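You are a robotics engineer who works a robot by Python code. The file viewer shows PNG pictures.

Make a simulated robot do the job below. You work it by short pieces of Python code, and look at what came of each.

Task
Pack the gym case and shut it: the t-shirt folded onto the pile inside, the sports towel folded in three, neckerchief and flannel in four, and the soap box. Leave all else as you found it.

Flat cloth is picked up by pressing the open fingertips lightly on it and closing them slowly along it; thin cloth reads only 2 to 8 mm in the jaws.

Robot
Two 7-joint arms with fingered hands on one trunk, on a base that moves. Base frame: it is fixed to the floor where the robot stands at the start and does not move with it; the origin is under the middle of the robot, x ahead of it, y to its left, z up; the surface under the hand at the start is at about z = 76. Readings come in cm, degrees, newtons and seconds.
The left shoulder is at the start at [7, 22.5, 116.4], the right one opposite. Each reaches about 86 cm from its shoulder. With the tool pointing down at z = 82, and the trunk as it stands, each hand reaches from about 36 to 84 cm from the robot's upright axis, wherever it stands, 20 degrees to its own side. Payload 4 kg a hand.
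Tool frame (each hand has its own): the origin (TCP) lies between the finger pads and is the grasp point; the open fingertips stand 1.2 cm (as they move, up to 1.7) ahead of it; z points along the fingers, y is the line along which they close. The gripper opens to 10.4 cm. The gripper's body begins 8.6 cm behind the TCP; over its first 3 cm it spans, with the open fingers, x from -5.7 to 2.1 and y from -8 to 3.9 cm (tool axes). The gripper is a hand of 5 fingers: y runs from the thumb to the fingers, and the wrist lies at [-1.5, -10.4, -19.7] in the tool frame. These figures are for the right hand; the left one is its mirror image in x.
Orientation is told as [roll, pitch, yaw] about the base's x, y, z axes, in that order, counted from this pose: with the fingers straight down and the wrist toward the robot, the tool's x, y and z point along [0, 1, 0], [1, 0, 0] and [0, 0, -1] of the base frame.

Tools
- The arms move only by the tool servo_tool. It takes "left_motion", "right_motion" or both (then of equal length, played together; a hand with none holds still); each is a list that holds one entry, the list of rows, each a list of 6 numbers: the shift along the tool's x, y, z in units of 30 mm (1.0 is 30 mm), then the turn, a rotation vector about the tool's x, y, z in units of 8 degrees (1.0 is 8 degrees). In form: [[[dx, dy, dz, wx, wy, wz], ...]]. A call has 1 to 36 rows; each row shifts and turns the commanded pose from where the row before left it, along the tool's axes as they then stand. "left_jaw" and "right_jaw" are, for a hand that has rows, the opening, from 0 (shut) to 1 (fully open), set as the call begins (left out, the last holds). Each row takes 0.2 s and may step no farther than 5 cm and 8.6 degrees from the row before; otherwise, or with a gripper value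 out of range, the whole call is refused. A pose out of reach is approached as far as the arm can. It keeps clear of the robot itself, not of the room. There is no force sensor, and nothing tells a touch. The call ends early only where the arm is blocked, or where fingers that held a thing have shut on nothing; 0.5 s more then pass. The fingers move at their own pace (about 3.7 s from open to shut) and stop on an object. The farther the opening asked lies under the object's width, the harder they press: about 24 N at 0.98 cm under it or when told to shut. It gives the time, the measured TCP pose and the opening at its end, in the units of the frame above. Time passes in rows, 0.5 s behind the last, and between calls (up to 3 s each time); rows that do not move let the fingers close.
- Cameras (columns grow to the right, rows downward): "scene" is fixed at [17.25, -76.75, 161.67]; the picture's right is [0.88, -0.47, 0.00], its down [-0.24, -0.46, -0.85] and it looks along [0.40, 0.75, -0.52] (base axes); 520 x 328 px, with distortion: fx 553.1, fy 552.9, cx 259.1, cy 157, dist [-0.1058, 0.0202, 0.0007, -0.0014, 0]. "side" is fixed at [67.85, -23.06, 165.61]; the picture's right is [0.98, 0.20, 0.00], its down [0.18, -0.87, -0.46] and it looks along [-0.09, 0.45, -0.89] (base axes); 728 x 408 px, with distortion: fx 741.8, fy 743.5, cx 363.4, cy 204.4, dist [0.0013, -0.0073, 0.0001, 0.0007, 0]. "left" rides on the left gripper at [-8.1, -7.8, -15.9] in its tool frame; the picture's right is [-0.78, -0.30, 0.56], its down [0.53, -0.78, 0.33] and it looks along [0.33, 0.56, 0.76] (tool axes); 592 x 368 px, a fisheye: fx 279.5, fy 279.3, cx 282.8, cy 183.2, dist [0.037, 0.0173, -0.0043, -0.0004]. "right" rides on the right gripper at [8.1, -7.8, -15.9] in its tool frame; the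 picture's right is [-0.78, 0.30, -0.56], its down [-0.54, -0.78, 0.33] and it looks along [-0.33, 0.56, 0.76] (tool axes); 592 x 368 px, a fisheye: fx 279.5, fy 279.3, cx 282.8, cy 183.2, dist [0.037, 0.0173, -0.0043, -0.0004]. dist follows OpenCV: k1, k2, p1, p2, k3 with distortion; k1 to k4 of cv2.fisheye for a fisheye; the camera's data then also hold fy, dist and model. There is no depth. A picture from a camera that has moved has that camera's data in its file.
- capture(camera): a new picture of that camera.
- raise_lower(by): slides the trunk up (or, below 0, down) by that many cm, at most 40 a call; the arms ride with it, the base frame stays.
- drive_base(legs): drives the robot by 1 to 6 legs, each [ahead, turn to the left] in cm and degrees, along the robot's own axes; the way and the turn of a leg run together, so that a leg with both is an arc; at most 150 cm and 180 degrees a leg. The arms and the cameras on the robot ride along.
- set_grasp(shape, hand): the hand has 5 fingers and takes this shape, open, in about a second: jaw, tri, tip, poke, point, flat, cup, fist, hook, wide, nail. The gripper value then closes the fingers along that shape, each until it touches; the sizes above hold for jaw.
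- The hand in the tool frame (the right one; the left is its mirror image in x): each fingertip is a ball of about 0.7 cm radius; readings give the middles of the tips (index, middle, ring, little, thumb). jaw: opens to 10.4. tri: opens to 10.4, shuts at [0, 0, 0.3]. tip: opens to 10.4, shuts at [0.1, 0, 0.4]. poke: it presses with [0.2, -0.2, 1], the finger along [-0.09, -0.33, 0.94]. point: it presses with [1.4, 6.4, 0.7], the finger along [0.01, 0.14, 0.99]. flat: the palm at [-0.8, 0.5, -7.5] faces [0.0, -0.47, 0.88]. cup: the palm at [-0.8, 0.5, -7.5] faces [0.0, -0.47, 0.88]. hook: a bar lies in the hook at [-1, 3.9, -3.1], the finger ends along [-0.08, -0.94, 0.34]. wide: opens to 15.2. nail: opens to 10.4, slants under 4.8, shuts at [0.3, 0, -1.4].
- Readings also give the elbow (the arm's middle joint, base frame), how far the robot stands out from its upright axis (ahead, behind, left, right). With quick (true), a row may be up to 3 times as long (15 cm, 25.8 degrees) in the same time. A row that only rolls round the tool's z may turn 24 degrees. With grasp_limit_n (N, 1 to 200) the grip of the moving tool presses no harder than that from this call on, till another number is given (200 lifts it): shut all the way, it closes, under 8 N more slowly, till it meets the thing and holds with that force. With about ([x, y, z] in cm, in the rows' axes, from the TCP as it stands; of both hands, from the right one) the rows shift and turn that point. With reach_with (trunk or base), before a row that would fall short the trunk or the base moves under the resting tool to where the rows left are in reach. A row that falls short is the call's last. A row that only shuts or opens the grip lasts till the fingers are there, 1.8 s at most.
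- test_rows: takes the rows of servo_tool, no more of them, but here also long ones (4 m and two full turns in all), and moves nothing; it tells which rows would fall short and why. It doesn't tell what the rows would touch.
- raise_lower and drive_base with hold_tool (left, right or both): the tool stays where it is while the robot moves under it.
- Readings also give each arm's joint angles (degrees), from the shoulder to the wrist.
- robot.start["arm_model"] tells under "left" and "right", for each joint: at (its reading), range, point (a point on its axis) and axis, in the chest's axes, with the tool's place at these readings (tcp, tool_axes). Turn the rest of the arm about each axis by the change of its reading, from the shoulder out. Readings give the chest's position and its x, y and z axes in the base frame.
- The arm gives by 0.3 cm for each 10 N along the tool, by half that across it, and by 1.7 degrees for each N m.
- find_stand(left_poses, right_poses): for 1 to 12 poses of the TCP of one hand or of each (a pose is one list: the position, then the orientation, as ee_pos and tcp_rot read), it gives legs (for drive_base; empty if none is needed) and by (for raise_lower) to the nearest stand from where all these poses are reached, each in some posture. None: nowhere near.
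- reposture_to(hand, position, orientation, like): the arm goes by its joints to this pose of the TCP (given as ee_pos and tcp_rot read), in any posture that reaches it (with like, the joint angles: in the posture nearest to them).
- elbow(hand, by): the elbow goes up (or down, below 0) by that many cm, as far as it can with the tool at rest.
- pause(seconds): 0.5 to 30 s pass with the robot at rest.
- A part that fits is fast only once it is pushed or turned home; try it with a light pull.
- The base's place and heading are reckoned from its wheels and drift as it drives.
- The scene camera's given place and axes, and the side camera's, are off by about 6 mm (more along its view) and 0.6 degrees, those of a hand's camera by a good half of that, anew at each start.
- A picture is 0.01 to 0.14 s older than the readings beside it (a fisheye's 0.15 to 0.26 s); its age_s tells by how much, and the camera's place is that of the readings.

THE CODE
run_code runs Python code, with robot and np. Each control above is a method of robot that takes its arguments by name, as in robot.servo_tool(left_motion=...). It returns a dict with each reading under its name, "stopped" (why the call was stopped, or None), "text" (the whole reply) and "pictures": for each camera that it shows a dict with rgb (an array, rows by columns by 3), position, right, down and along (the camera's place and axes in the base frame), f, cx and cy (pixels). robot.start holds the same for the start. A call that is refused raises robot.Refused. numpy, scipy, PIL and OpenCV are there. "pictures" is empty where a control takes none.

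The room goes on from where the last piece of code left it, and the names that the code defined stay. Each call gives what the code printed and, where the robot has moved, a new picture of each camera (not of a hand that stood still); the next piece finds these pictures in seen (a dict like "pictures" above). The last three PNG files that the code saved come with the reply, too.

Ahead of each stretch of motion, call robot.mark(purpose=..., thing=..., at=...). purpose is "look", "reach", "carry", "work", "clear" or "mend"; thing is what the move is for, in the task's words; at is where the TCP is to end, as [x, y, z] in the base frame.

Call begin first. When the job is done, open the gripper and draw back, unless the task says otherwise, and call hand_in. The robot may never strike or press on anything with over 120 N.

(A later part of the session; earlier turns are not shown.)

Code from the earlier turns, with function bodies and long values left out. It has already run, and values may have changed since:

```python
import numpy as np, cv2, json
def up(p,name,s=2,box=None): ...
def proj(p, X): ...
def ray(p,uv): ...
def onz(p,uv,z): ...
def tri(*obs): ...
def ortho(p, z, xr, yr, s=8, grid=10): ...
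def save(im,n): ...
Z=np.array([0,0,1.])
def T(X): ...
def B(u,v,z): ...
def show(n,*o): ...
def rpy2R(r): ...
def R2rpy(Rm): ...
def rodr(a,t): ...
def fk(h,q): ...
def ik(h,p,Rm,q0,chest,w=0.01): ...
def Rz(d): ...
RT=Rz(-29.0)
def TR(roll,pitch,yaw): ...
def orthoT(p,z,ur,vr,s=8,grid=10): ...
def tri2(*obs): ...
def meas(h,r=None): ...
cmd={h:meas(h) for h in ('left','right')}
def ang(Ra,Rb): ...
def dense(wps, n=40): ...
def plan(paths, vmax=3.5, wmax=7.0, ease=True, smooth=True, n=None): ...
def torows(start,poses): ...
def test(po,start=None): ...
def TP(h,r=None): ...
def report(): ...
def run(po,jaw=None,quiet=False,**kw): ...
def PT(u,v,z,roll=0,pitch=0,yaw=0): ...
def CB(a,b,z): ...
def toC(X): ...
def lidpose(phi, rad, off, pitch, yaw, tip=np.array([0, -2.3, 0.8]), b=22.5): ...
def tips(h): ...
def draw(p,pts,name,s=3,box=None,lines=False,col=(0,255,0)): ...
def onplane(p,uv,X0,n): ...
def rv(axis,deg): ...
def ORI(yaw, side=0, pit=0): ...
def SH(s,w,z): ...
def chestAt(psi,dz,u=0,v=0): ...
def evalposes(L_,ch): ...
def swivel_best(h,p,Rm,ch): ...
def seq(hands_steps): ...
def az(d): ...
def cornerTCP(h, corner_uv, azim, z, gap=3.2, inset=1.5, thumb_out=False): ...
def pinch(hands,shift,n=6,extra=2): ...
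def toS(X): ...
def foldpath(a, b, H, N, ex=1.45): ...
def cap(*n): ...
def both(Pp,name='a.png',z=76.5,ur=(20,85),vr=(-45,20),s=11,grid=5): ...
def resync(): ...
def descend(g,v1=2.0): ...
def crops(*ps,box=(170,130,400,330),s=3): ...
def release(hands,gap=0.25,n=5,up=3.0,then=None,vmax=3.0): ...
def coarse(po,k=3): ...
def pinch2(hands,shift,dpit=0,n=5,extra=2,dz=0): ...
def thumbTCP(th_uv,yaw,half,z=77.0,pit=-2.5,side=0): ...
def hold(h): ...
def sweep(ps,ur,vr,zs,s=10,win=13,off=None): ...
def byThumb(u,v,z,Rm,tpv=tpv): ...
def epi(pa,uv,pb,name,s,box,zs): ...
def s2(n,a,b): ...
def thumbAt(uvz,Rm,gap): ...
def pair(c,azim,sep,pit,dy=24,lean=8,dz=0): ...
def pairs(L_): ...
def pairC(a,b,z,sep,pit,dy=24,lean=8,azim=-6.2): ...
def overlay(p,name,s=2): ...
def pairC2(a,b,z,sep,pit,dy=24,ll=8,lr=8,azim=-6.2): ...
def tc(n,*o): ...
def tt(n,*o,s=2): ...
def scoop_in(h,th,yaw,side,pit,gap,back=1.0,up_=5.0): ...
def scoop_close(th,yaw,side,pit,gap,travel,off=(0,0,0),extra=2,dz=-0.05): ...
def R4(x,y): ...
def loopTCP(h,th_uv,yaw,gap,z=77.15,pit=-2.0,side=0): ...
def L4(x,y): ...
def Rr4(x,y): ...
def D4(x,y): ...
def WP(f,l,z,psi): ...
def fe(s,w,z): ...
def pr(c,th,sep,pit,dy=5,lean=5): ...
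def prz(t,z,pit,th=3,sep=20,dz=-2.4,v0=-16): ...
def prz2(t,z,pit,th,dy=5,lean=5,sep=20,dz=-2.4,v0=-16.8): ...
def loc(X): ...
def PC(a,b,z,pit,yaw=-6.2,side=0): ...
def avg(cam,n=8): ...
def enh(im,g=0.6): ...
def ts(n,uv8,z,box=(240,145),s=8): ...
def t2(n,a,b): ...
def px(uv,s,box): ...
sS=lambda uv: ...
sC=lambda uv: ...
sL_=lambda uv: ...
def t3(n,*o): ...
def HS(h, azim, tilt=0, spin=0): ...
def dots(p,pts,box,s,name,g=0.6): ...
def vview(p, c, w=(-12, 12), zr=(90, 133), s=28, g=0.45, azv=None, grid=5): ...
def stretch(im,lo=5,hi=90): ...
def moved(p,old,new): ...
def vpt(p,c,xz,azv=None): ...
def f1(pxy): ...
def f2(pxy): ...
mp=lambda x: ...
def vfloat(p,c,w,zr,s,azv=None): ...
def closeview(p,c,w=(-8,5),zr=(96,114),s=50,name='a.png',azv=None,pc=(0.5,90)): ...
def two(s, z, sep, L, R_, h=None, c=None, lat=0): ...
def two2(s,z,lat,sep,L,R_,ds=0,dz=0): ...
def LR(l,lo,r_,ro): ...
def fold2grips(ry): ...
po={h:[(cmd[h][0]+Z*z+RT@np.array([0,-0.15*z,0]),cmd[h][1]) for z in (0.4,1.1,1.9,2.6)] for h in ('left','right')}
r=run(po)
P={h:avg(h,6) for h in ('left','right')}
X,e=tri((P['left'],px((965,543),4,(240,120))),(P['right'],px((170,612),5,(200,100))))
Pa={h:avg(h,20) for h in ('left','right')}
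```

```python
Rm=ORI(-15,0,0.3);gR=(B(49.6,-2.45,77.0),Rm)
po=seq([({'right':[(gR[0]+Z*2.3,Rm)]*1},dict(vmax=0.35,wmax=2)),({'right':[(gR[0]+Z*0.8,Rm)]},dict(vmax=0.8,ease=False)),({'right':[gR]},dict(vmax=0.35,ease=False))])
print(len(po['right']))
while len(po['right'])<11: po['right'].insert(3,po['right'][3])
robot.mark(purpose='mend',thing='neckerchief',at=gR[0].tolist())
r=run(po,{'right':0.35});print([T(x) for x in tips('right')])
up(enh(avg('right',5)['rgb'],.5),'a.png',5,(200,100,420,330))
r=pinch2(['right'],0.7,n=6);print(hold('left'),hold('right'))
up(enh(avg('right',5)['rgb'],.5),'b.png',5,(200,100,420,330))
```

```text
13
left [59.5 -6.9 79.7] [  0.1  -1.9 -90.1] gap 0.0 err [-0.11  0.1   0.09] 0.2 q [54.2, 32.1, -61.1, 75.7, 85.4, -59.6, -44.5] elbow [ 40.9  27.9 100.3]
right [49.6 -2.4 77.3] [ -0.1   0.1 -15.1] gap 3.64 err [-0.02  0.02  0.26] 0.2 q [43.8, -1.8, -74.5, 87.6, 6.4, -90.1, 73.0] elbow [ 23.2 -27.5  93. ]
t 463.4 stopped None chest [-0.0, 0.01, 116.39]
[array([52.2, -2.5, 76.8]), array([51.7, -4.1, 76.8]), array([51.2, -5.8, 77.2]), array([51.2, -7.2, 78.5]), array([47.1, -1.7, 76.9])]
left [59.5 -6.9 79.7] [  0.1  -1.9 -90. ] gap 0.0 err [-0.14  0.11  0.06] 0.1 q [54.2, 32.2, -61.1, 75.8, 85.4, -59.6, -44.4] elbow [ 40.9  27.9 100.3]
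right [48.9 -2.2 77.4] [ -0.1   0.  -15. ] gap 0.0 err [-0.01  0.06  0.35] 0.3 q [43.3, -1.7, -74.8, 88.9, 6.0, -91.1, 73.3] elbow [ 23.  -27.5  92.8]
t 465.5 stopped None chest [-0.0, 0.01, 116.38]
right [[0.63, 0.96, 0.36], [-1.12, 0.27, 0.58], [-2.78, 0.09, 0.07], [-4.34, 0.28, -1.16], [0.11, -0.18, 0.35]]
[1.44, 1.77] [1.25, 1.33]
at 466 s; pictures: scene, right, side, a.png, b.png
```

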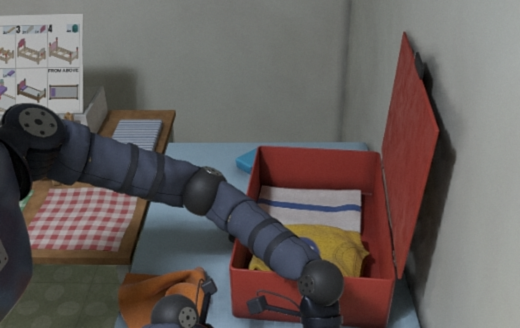

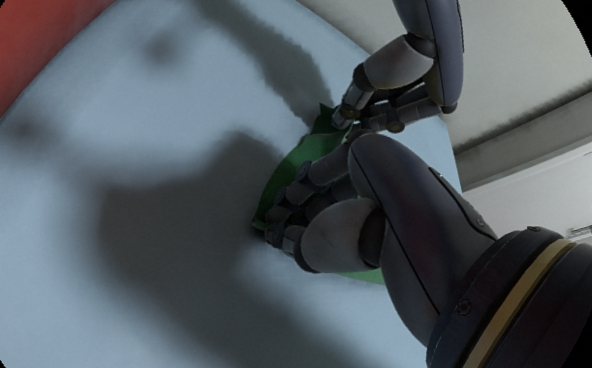

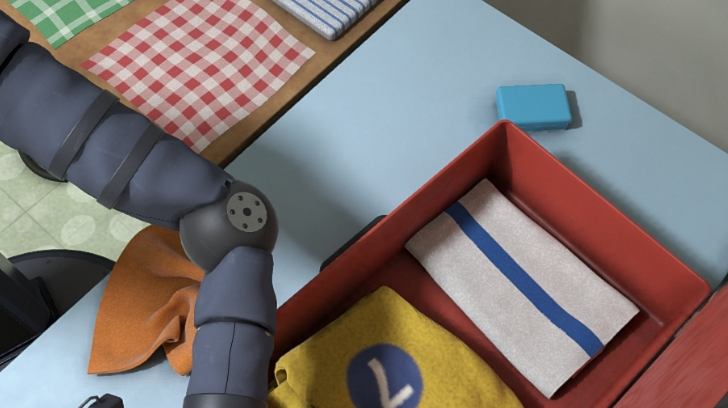

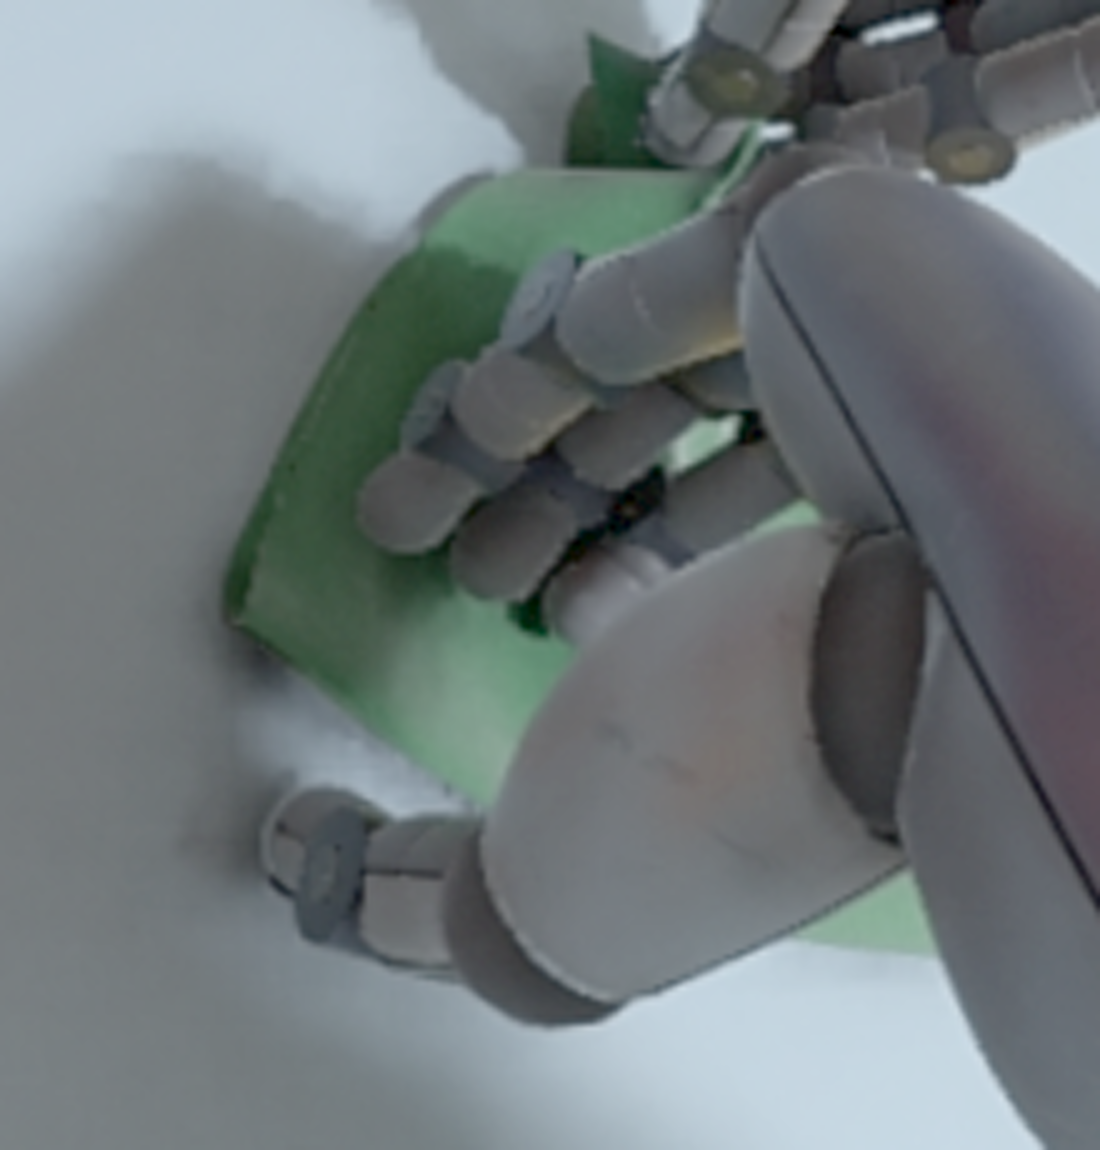

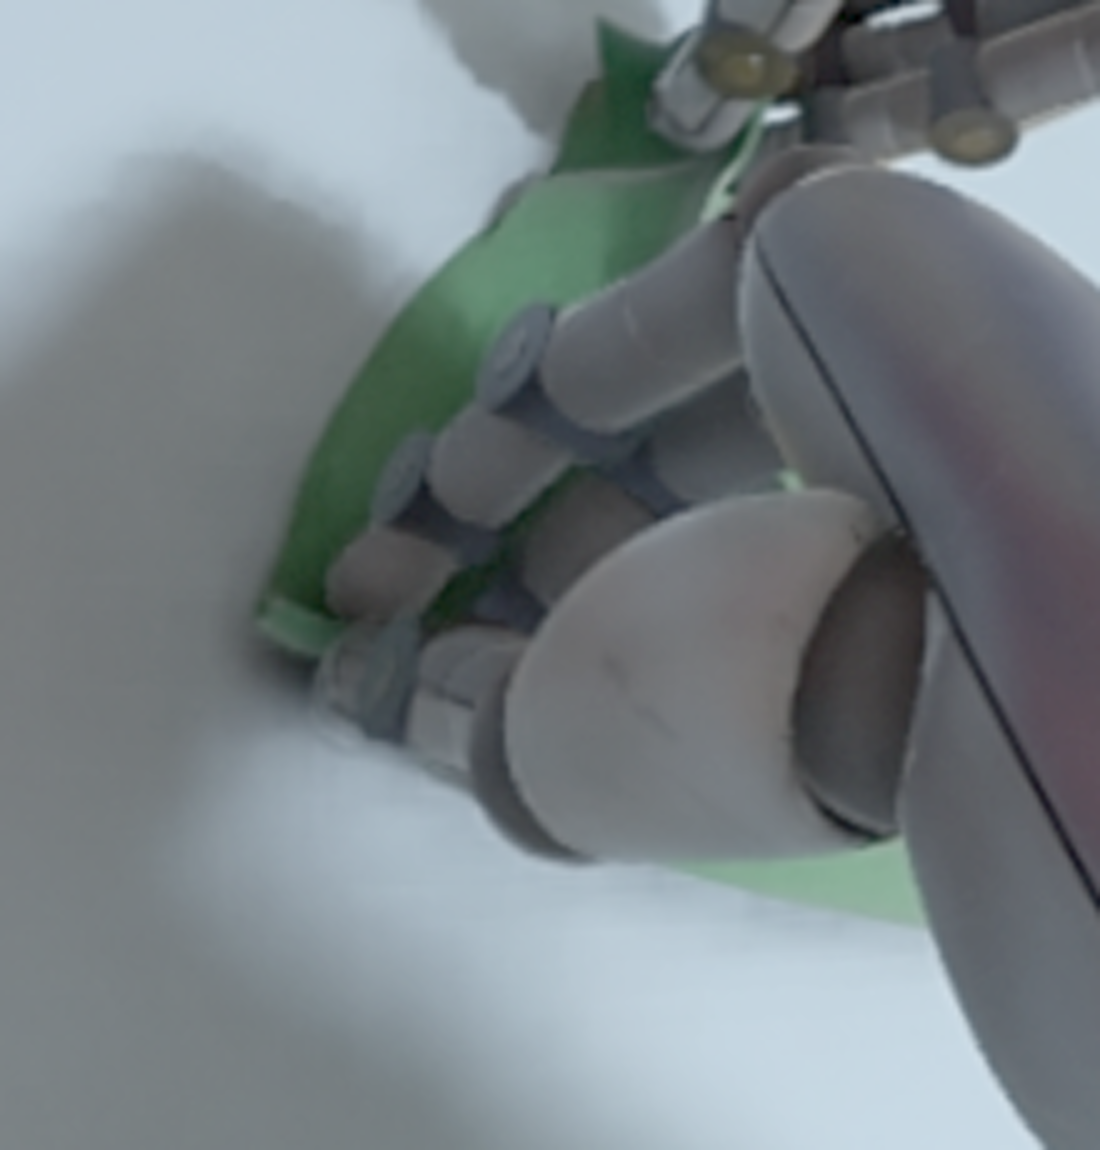

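```python
p,Rm=cmd['right']
po={'right':[(p+Z*z+RT@np.array([0,-0.12*z,0]),Rm) for z in (0.5,1.3,2.3,3.2)]}
robot.mark(purpose='work',thing='neckerchief',at=po['right'][-1][0].tolist())
r=run(po);print(hold('left'),hold('right'),r['right_fingertips'])
P={h:avg(h,6) for h in ('left','right')}
up(enh(P['left']['rgb'],.5),'a.png',3,(200,0,560,330));up(enh(P['right']['rgb'],.5),'b.png',5,(200,100,420,330))
```

```text
left [59.5 -6.9 79.7] [  0.1  -1.9 -90. ] gap 0.0 err [-0.07  0.09  0.09] 0.1 q [54.2, 32.2, -61.1, 75.7, 85.4, -59.6, -44.5] elbow [ 40.9  27.8 100.3]
right [48.8 -2.6 80.3] [ -0.1   0.4 -15.1] gap 0.0 err [-0.12  0.08  0.09] 0.2 q [44.8, -1.6, -72.6, 92.5, 7.7, -95.4, 71.7] elbow [ 23.6 -27.7  93.4]
t 467.6 stopped None chest [0.03, -0.01, 116.38]
[1.49, 1.63] [1.27, 1.37] [[0.56, 1.14, 0.41], [-1.29, -0.05, 0.41], [-2.79, 0.09, -0.01], [-4.34, 0.28, -1.16], [0.06, -0.01, 0.18]]
at 468 s; pictures: scene, right, side, a.png, b.png
```

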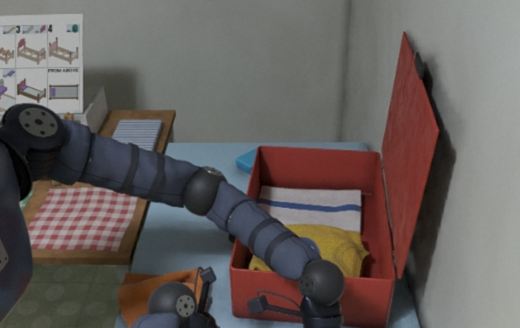

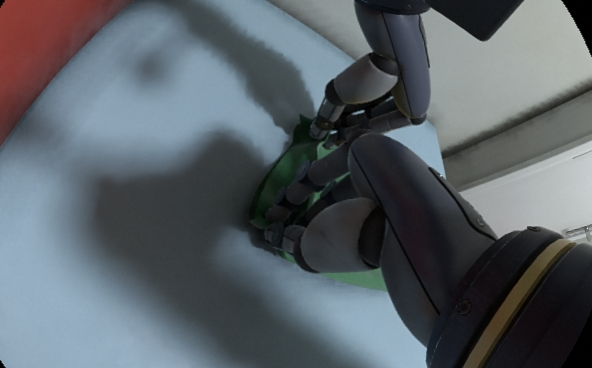

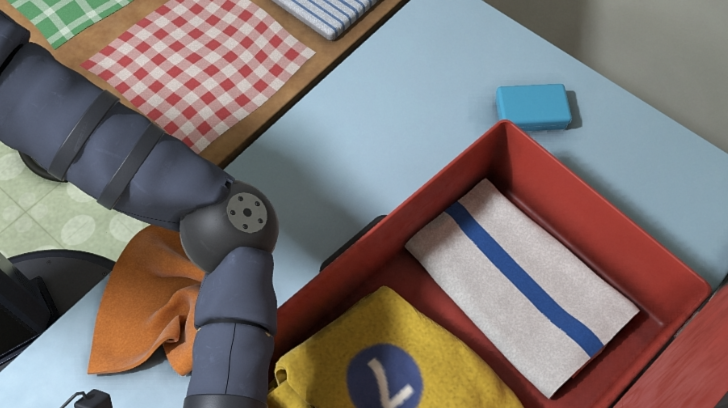

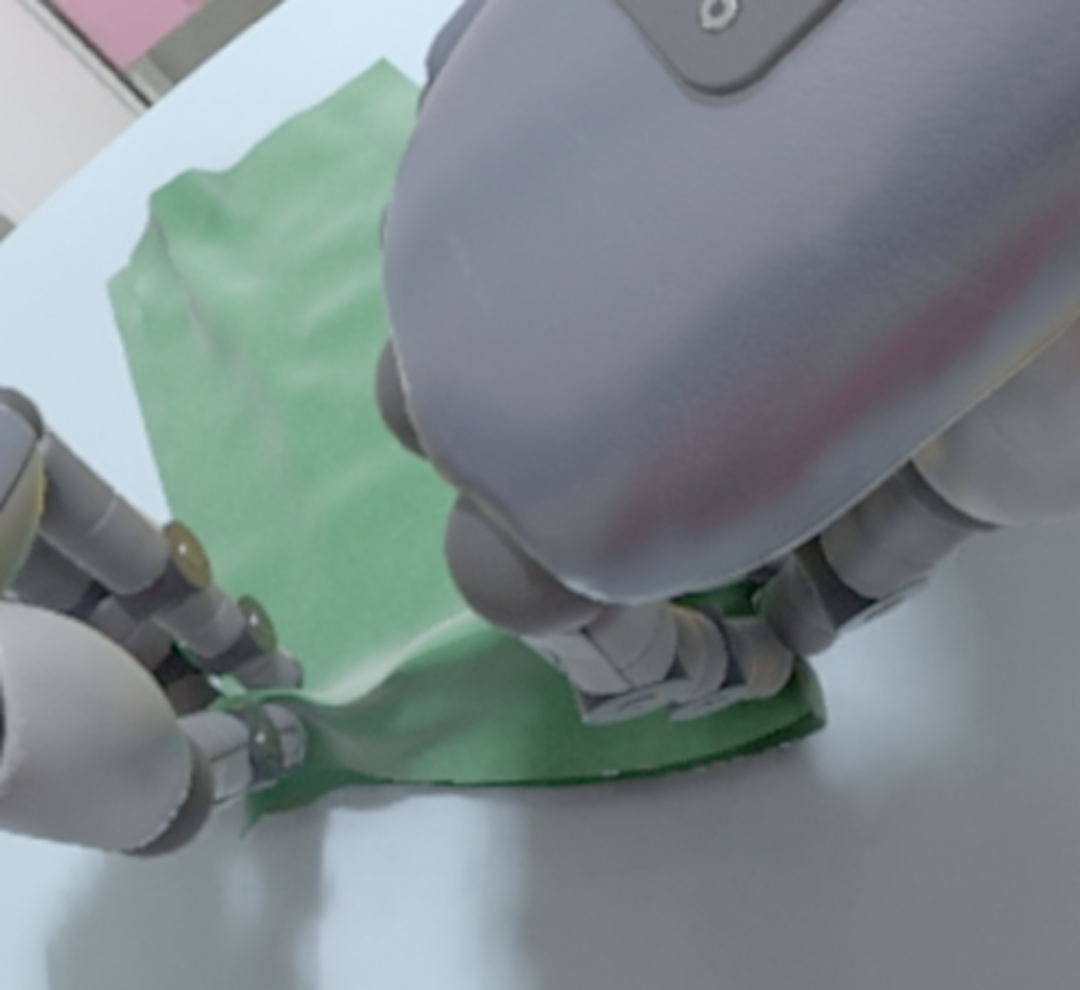

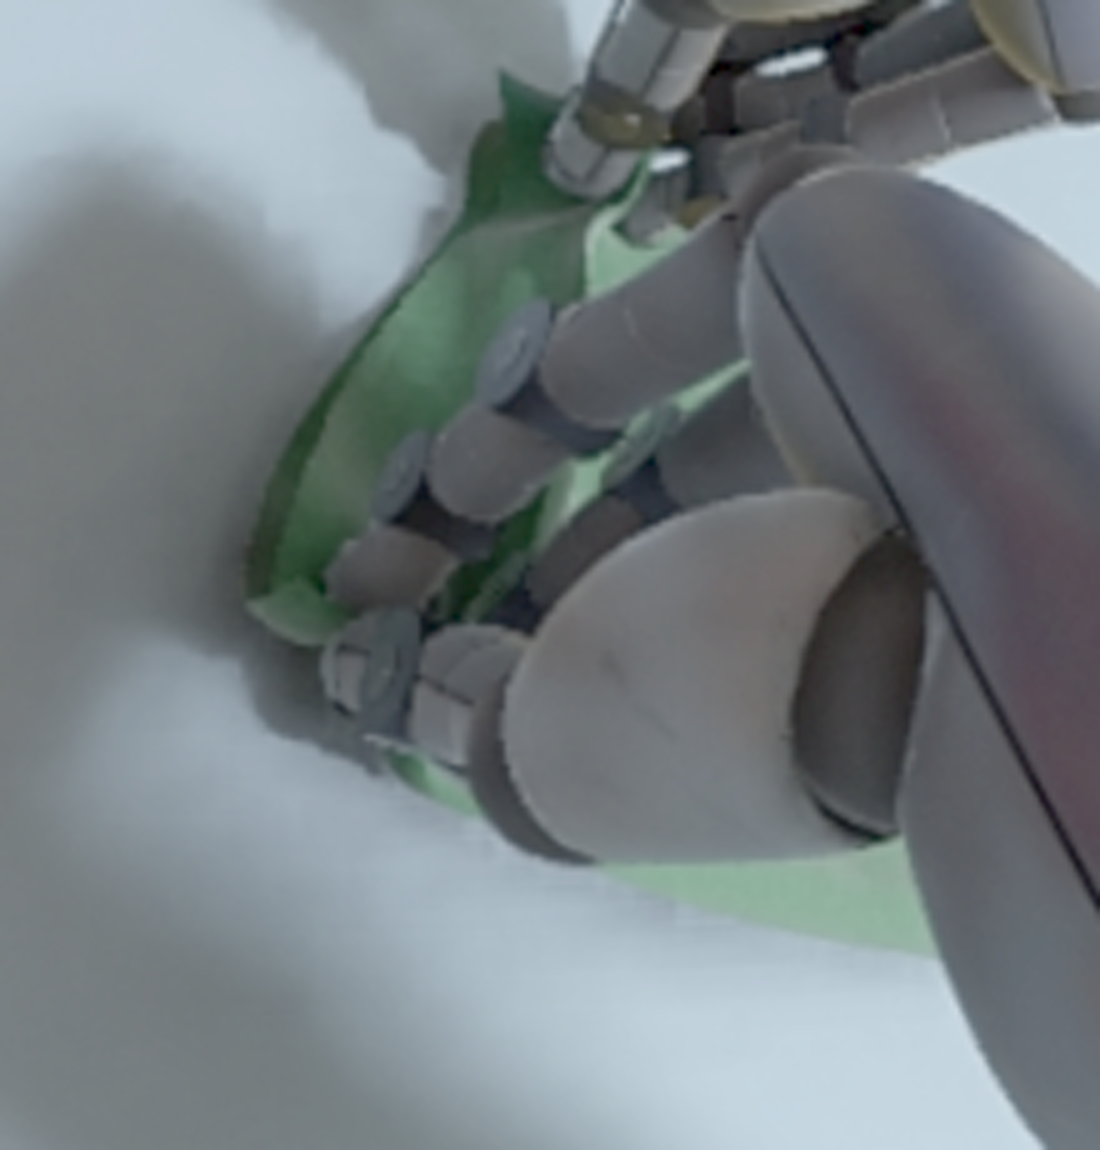

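```python
W4=[LR((59.4,-9.2,81.8),(-90,0,-2),(48.8,-6.5,83.6),(-15,8,0)),
    LR((59.3,-14.5,83.2),(-90,0,0),(48.8,-14.5,85.8),(-15,16,0)),
    LR((59.3,-20.2,82.0),(-88,0,2),(48.6,-22.8,83.6),(-15,22,0)),
    LR((59.3,-23.2,79.2),(-86,0,3),(48.5,-27.1,79.9),(-15,25,0))]
po=plan(pairs(W4),vmax=1.6,wmax=5.0)
print([round(float(np.linalg.norm(a[0]-b[0])),1) for a,b in zip(po['left'],po['right'])])
t=test(po);print(len(po['left']),t[:200])
if 'every row' in t:
    robot.mark(purpose='work',thing='neckerchief',at=W4[-1]['left'][0].tolist())
    r=run(po);print(hold('left'),hold('right'),r['right_fingertips'])
    P={h:avg(h,4) for h in ('left','right')}
    up(enh(P['left']['rgb'],.55),'a.png');up(enh(P['right']['rgb'],.55),'b.png');both({h:dict(P[h],rgb=enh(P[h]['rgb'],.55)) for h in P},'c.png',z=76.6,ur=(42,66),vr=(-36,-10),s=26,grid=2)
```

```text
[11.4, 11.3, 11.2, 11.1, 11.0, 10.9, 10.9, 10.8, 10.8, 10.8, 10.8, 10.9, 11.0, 11.0, 11.1, 11.2, 11.3, 11.3, 11.4, 11.5]
20 every row is in reach
left fingertips at the last pose, as now bent (base frame): [[39.9, -49.0, 78.8], [41.7, -49.7, 78.9], [43.0, -50.1, 79.3], [44.3, -51.0, 80.5], [41.0, -48.2, 79.0]]
right finger
left [ 59.2 -23.1  79.2] [  0.4   2.8 -86.2] gap 0.0 err [-0.09  0.09  0.05] 0.5 q [62.8, 4.6, -66.3, 50.3, 74.3, -58.0, -34.4] elbow [ 41.9  11.6 101.9]
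right [ 48.4 -27.1  80. ] [ 24.9   0.  -15.3] gap 0.0 err [-0.13  0.05  0.09] 0.3 q [31.1, 41.1, -47.6, 106.3, 37.1, -54.8, 56.6] elbow [  8.  -47.5  94.9]
t 472.2 stopped None chest [0.03, 0.0, 116.32]
[1.49, 1.63] [1.27, 1.37] [[0.56, 1.14, 0.41], [-1.29, -0.05, 0.41], [-2.79, 0.09, -0.01], [-4.34, 0.28, -1.16], [0.06, -0.01, 0.18]]
at 472 s; pictures: scene, right, left, side, a.png, b.png, c.png
```

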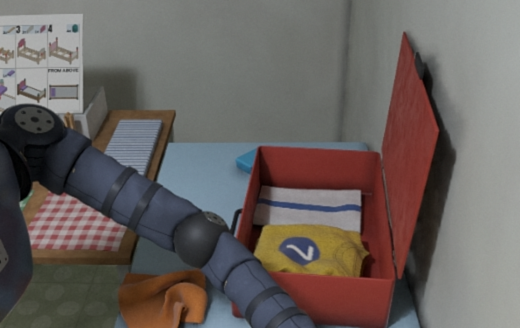

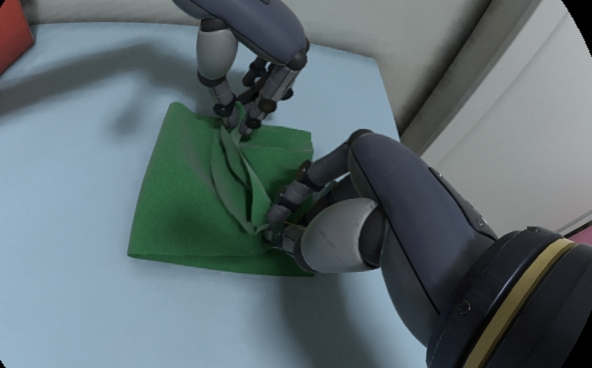

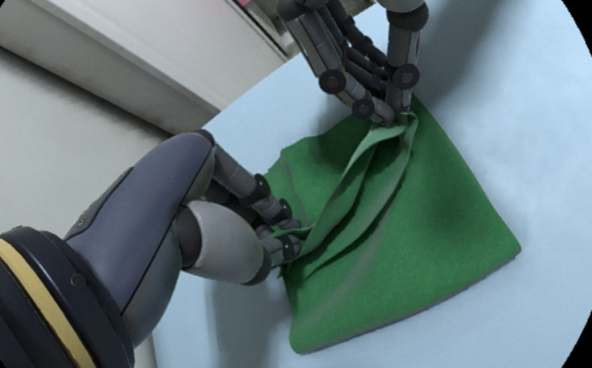

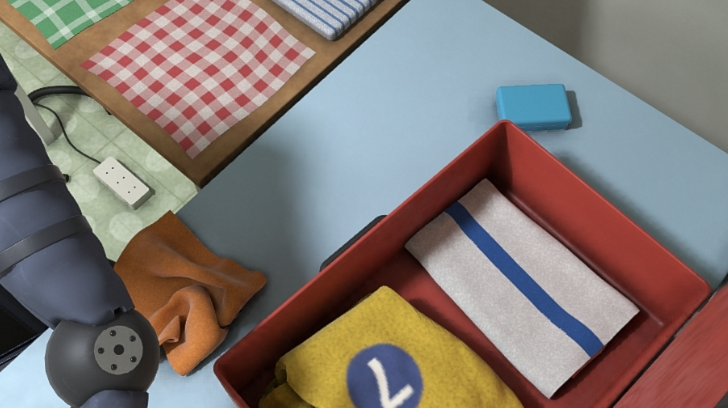

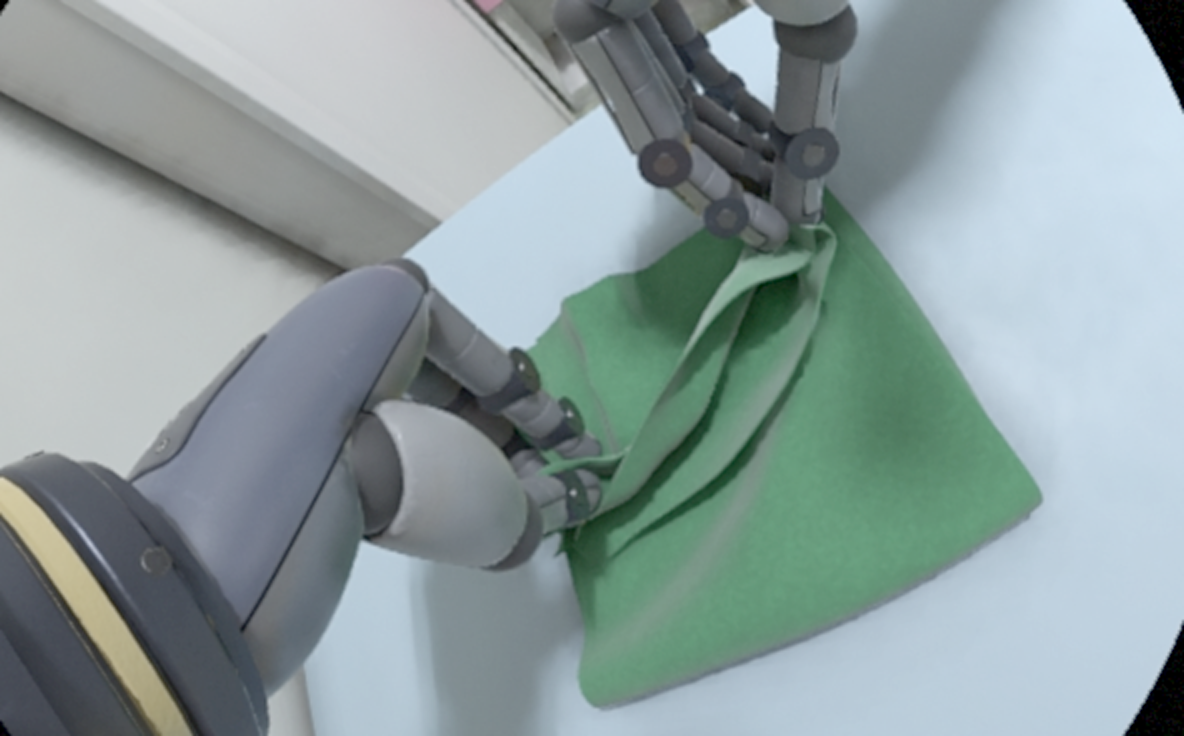

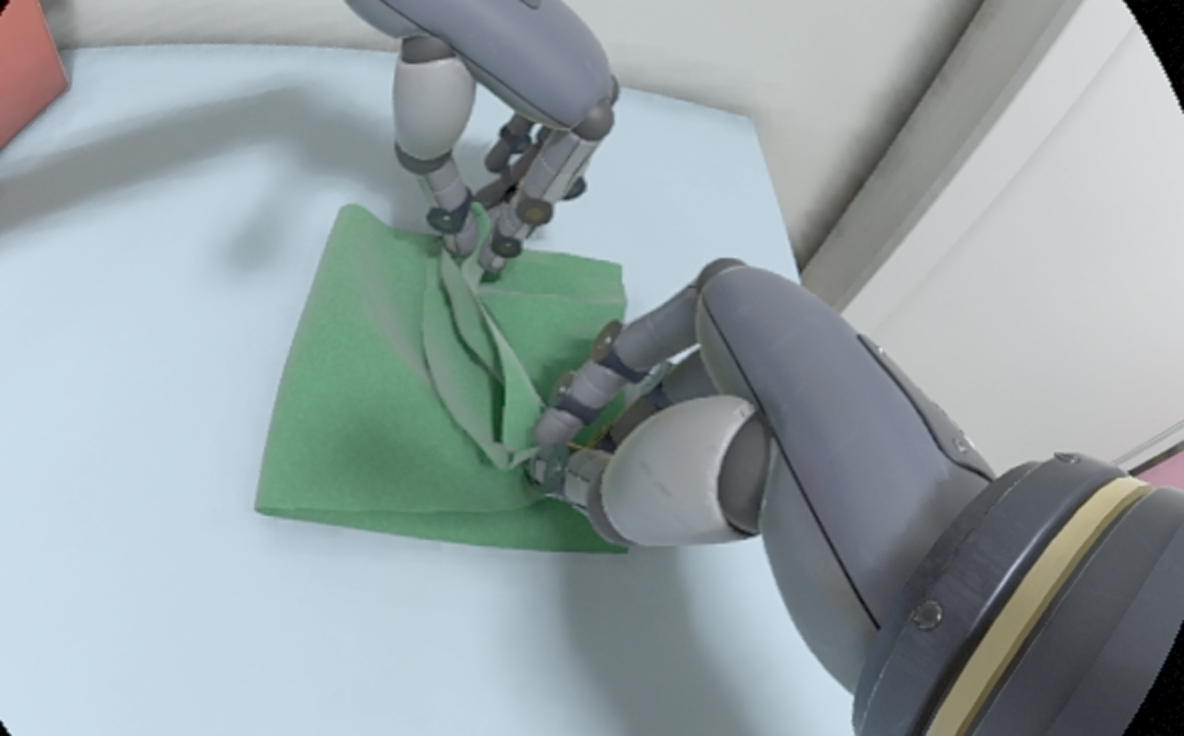

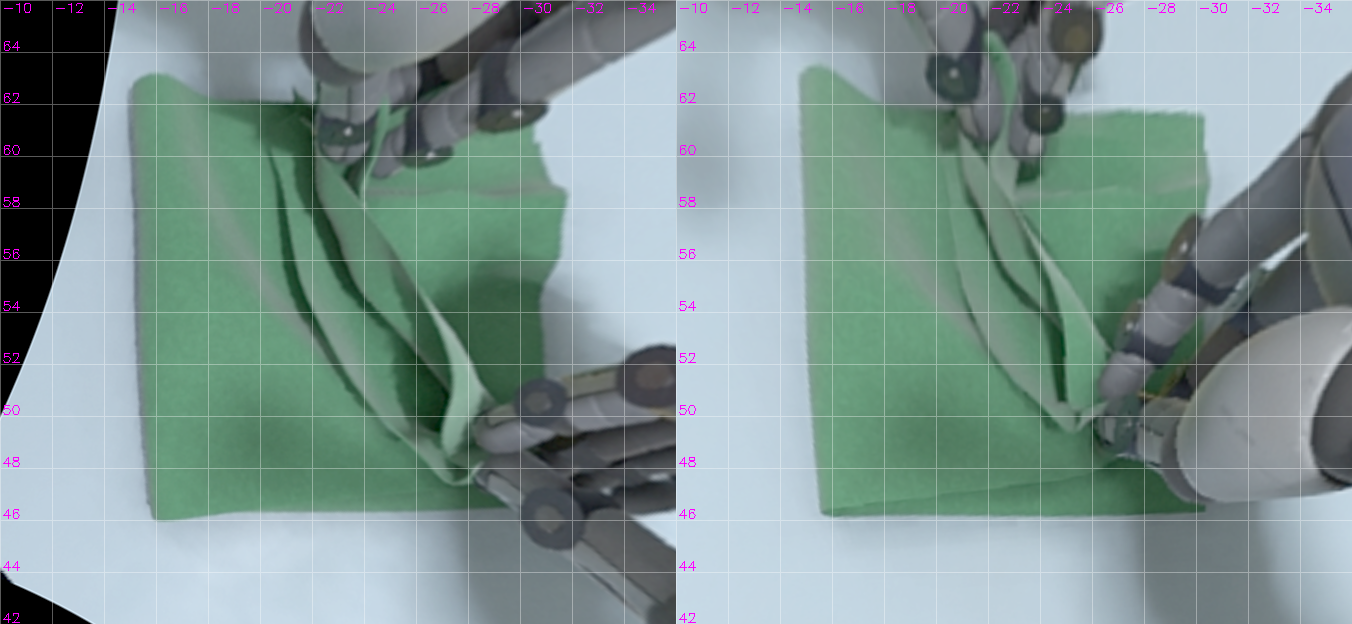

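```python
pl,Rl_=cmd['left'];pr_,Rr_=cmd['right']
n=8
po={'left':[(pl+RT@np.array([-0.1,0.08,0.02])*k,Rl_) for k in range(1,n+1)],
    'right':[(pr_+RT@np.array([-1.0,-1.3,-0.3])*max(0,k-3)/(n-3),Rr_) for k in range(1,n+1)]}
robot.mark(purpose='work',thing='neckerchief',at=po['right'][-1][0].tolist())
r=run(po,{'left':0.48});print(hold('right'),[T(x) for x in tips('left')])
P={h:avg(h,4) for h in ('left','right')}
up(enh(P['left']['rgb'],.55),'a.png',3,(200,50,560,368));up(enh(P['right']['rgb'],.55),'b.png',4,(100,60,380,300));both({h:dict(P[h],rgb=enh(P[h]['rgb'],.55)) for h in P},'c.png',z=77,ur=(42,66),vr=(-36,-10),s=26,grid=2)
```

```text
left [ 58.4 -22.5  79.4] [ -0.2   2.8 -86.2] gap 5.0 err [-0.05  0.03  0.09] 0.3 q [62.8, 6.9, -68.2, 54.2, 75.3, -57.7, -31.9] elbow [ 42.2  12.9 101.9]
right [ 47.3 -28.3  79.7] [ 24.9   0.  -15.3] gap 0.0 err [-0.18  0.06  0.09] 0.3 q [29.6, 43.7, -46.9, 107.2, 38.3, -53.1, 55.8] elbow [  6.8 -48.3  95.4]
t 474.2 stopped None chest [-0.0, -0.03, 116.37]
[1.27, 1.37] [array([ 58. , -25.8,  78.9]), array([ 59.8, -25.6,  78.9]), array([ 61.4, -25.7,  79.3]), array([ 62.8, -25.8,  80.5]), array([ 58.2, -19.2,  79.3])]
at 474 s; pictures: scene, right, left, side, a.png, b.png, c.png
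```

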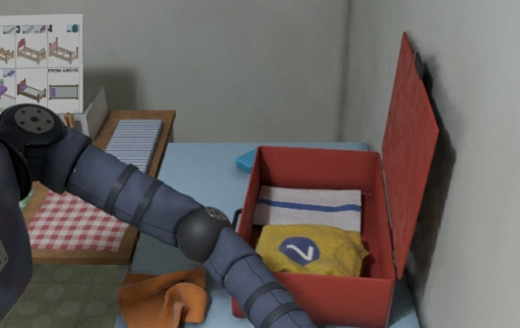

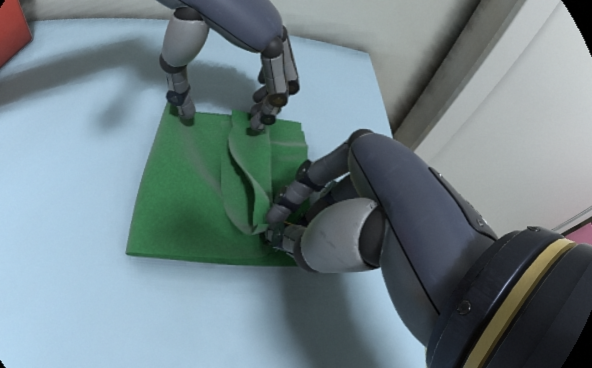

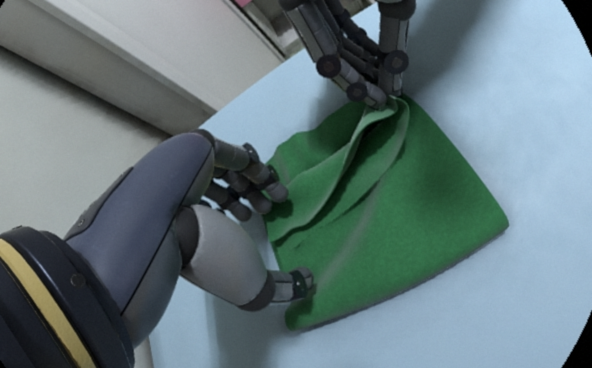

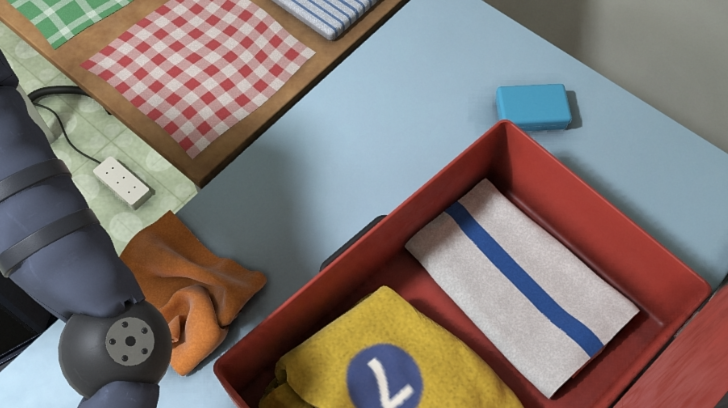

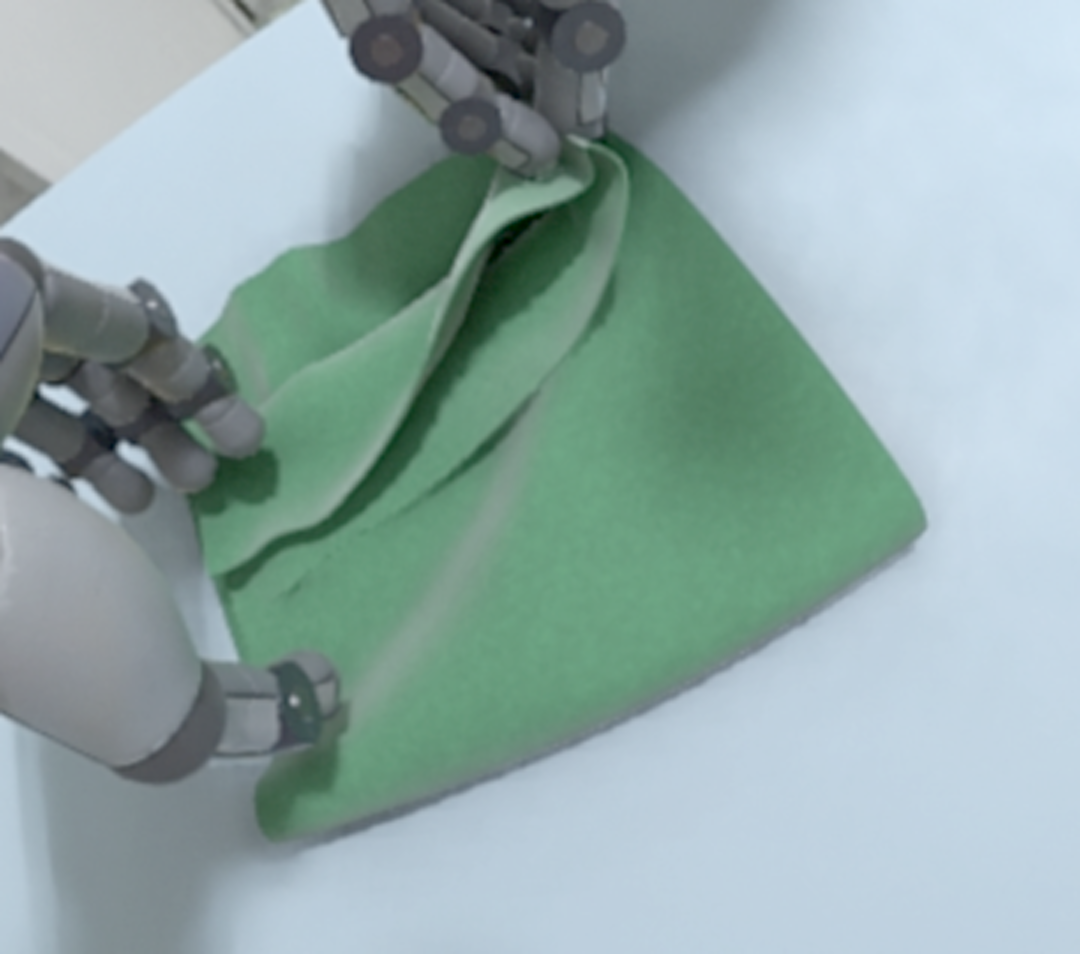

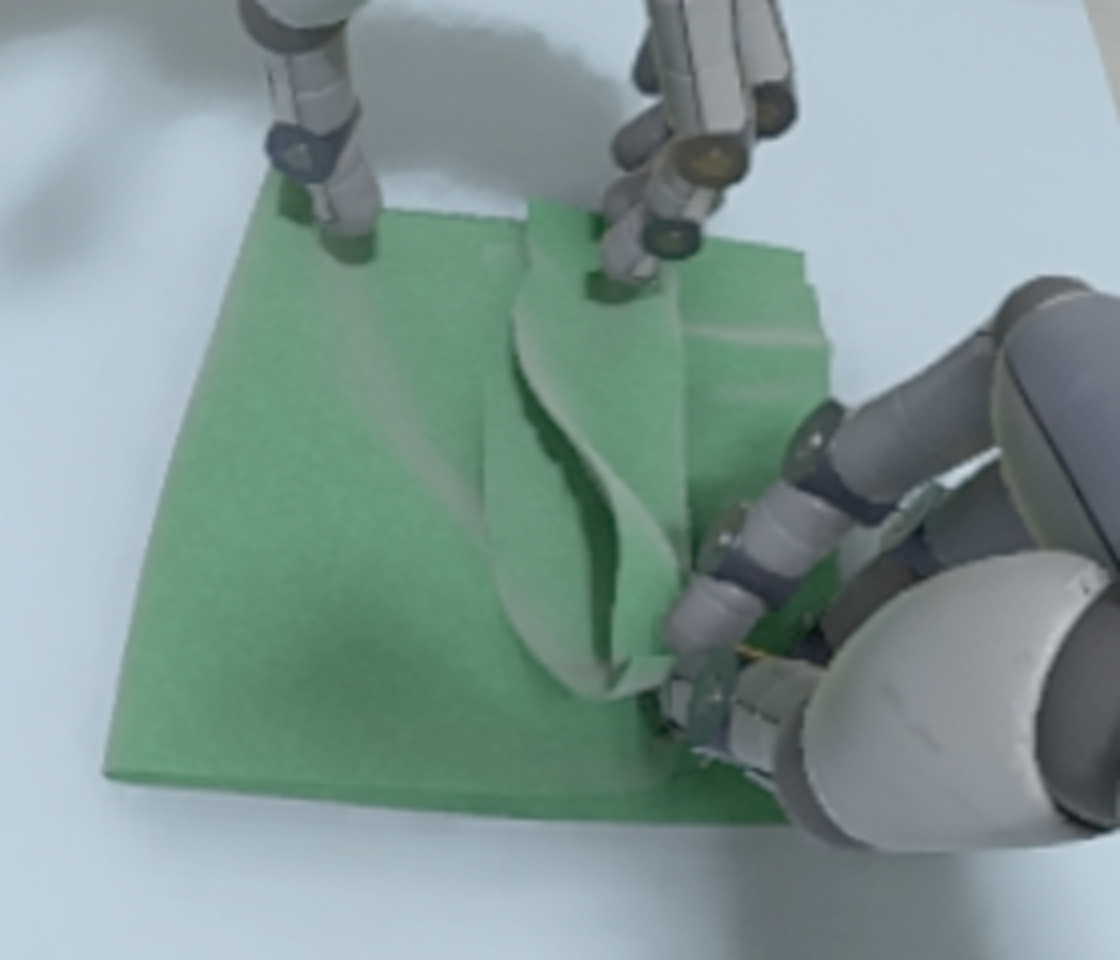

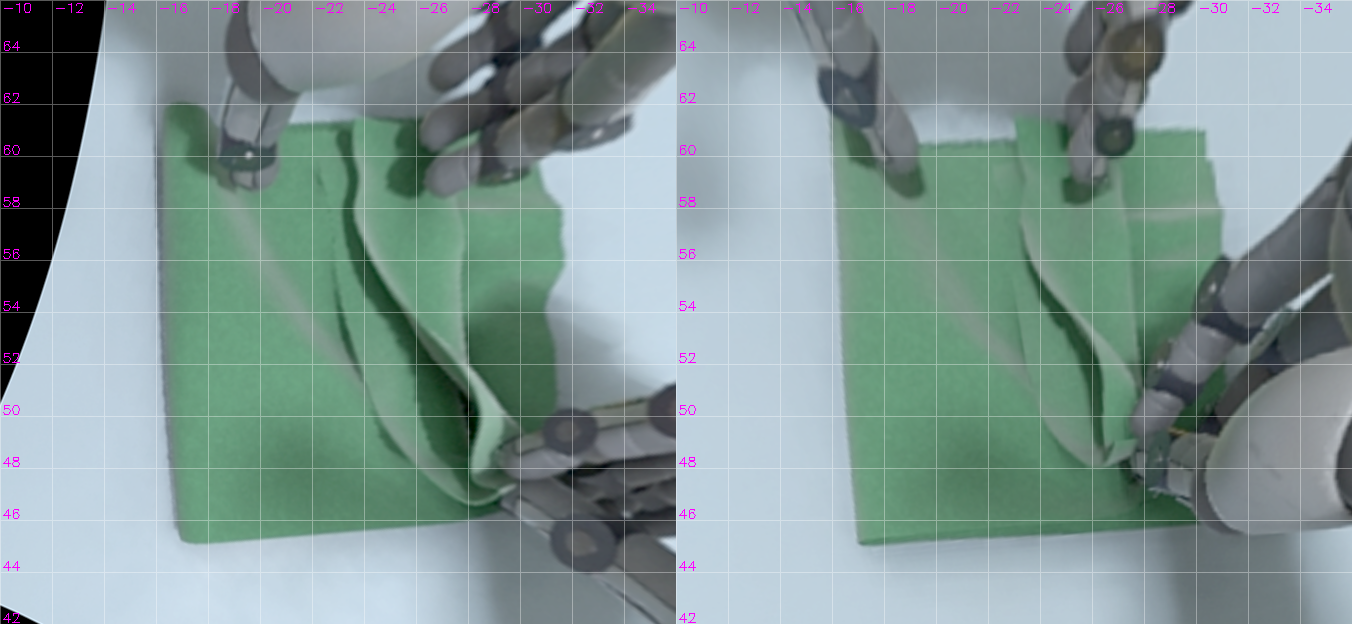

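```python
pl,Rl_=cmd['left'];pr_,Rr_=cmd['right']
Rm=ORI(-92,0,-3.0);gS=thumbAt((53.5,-15.2,76.72),Rm,4.3)
n=6
c0=dict(cmd)
hold_={'left':[(pl+Z*0.25*k,Rl_) for k in range(1,n+1)],'right':[(pr_+RT@np.array([0.1,-0.12,0.03])*k,Rr_) for k in range(1,n+1)]}
for h in cmd: cmd[h]=hold_[h][-1]
p2=plan({'left':[(B(57,-21,82.3),ORI(-88,0,1)),(B(54.5,-19,82),ORI(-91,0,-2)),(gS[0]+Z*3.5,Rm)],
         'right':[(B(47.2,-30.5,83.5),ORI(-12,25,-2)),(B(44,-33,89),ORI(0,24,-8)),(B(42,-33,92),ORI(15,20,-14))]},vmax=2.2,wmax=6);cmd.update(c0)
po={h:hold_[h]+p2[h] for h in hold_}
print(len(po['left']),test(po)[:100])
robot.mark(purpose='reach',thing='neckerchief',at=gS[0].tolist())
r=run(po,{'left':0.415,'right':0.40})
P={h:avg(h,4) for h in ('left','right')}
up(enh(P['left']['rgb'],.55),'a.png',2);up(enh(P['right']['rgb'],.55),'b.png',2);both({h:dict(P[h],rgb=enh(P[h]['rgb'],.55)) for h in P},'c.png',z=76.8,ur=(42,66),vr=(-36,-10),s=26,grid=2)
```

```text
15 every row is in reach
left fingertips at the last pose, as now bent (base frame): [[35.7, -44.1, 80.
left [ 53.3 -18.1  80.8] [  0.1  -3.1 -91.9] gap 4.4 err [-0.09  0.06  0.12] 0.2 q [56.0, 20.8, -66.0, 78.7, 75.7, -56.9, -29.8] elbow [41.6 21.3 99.4]
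right [ 41.9 -32.9  92.2] [ 20.5 -13.2  10. ] gap 4.28 err [-0.12  0.05  0.15] 0.2 q [33.3, 66.3, -40.3, 117.8, 77.7, -41.8, 16.2] elbow [  0.4 -54.7 105.1]
t 477.7 stopped None chest [0.03, -0.01, 116.37]
at 478 s; pictures: scene, right, left, side, a.png, b.png, c.png
```

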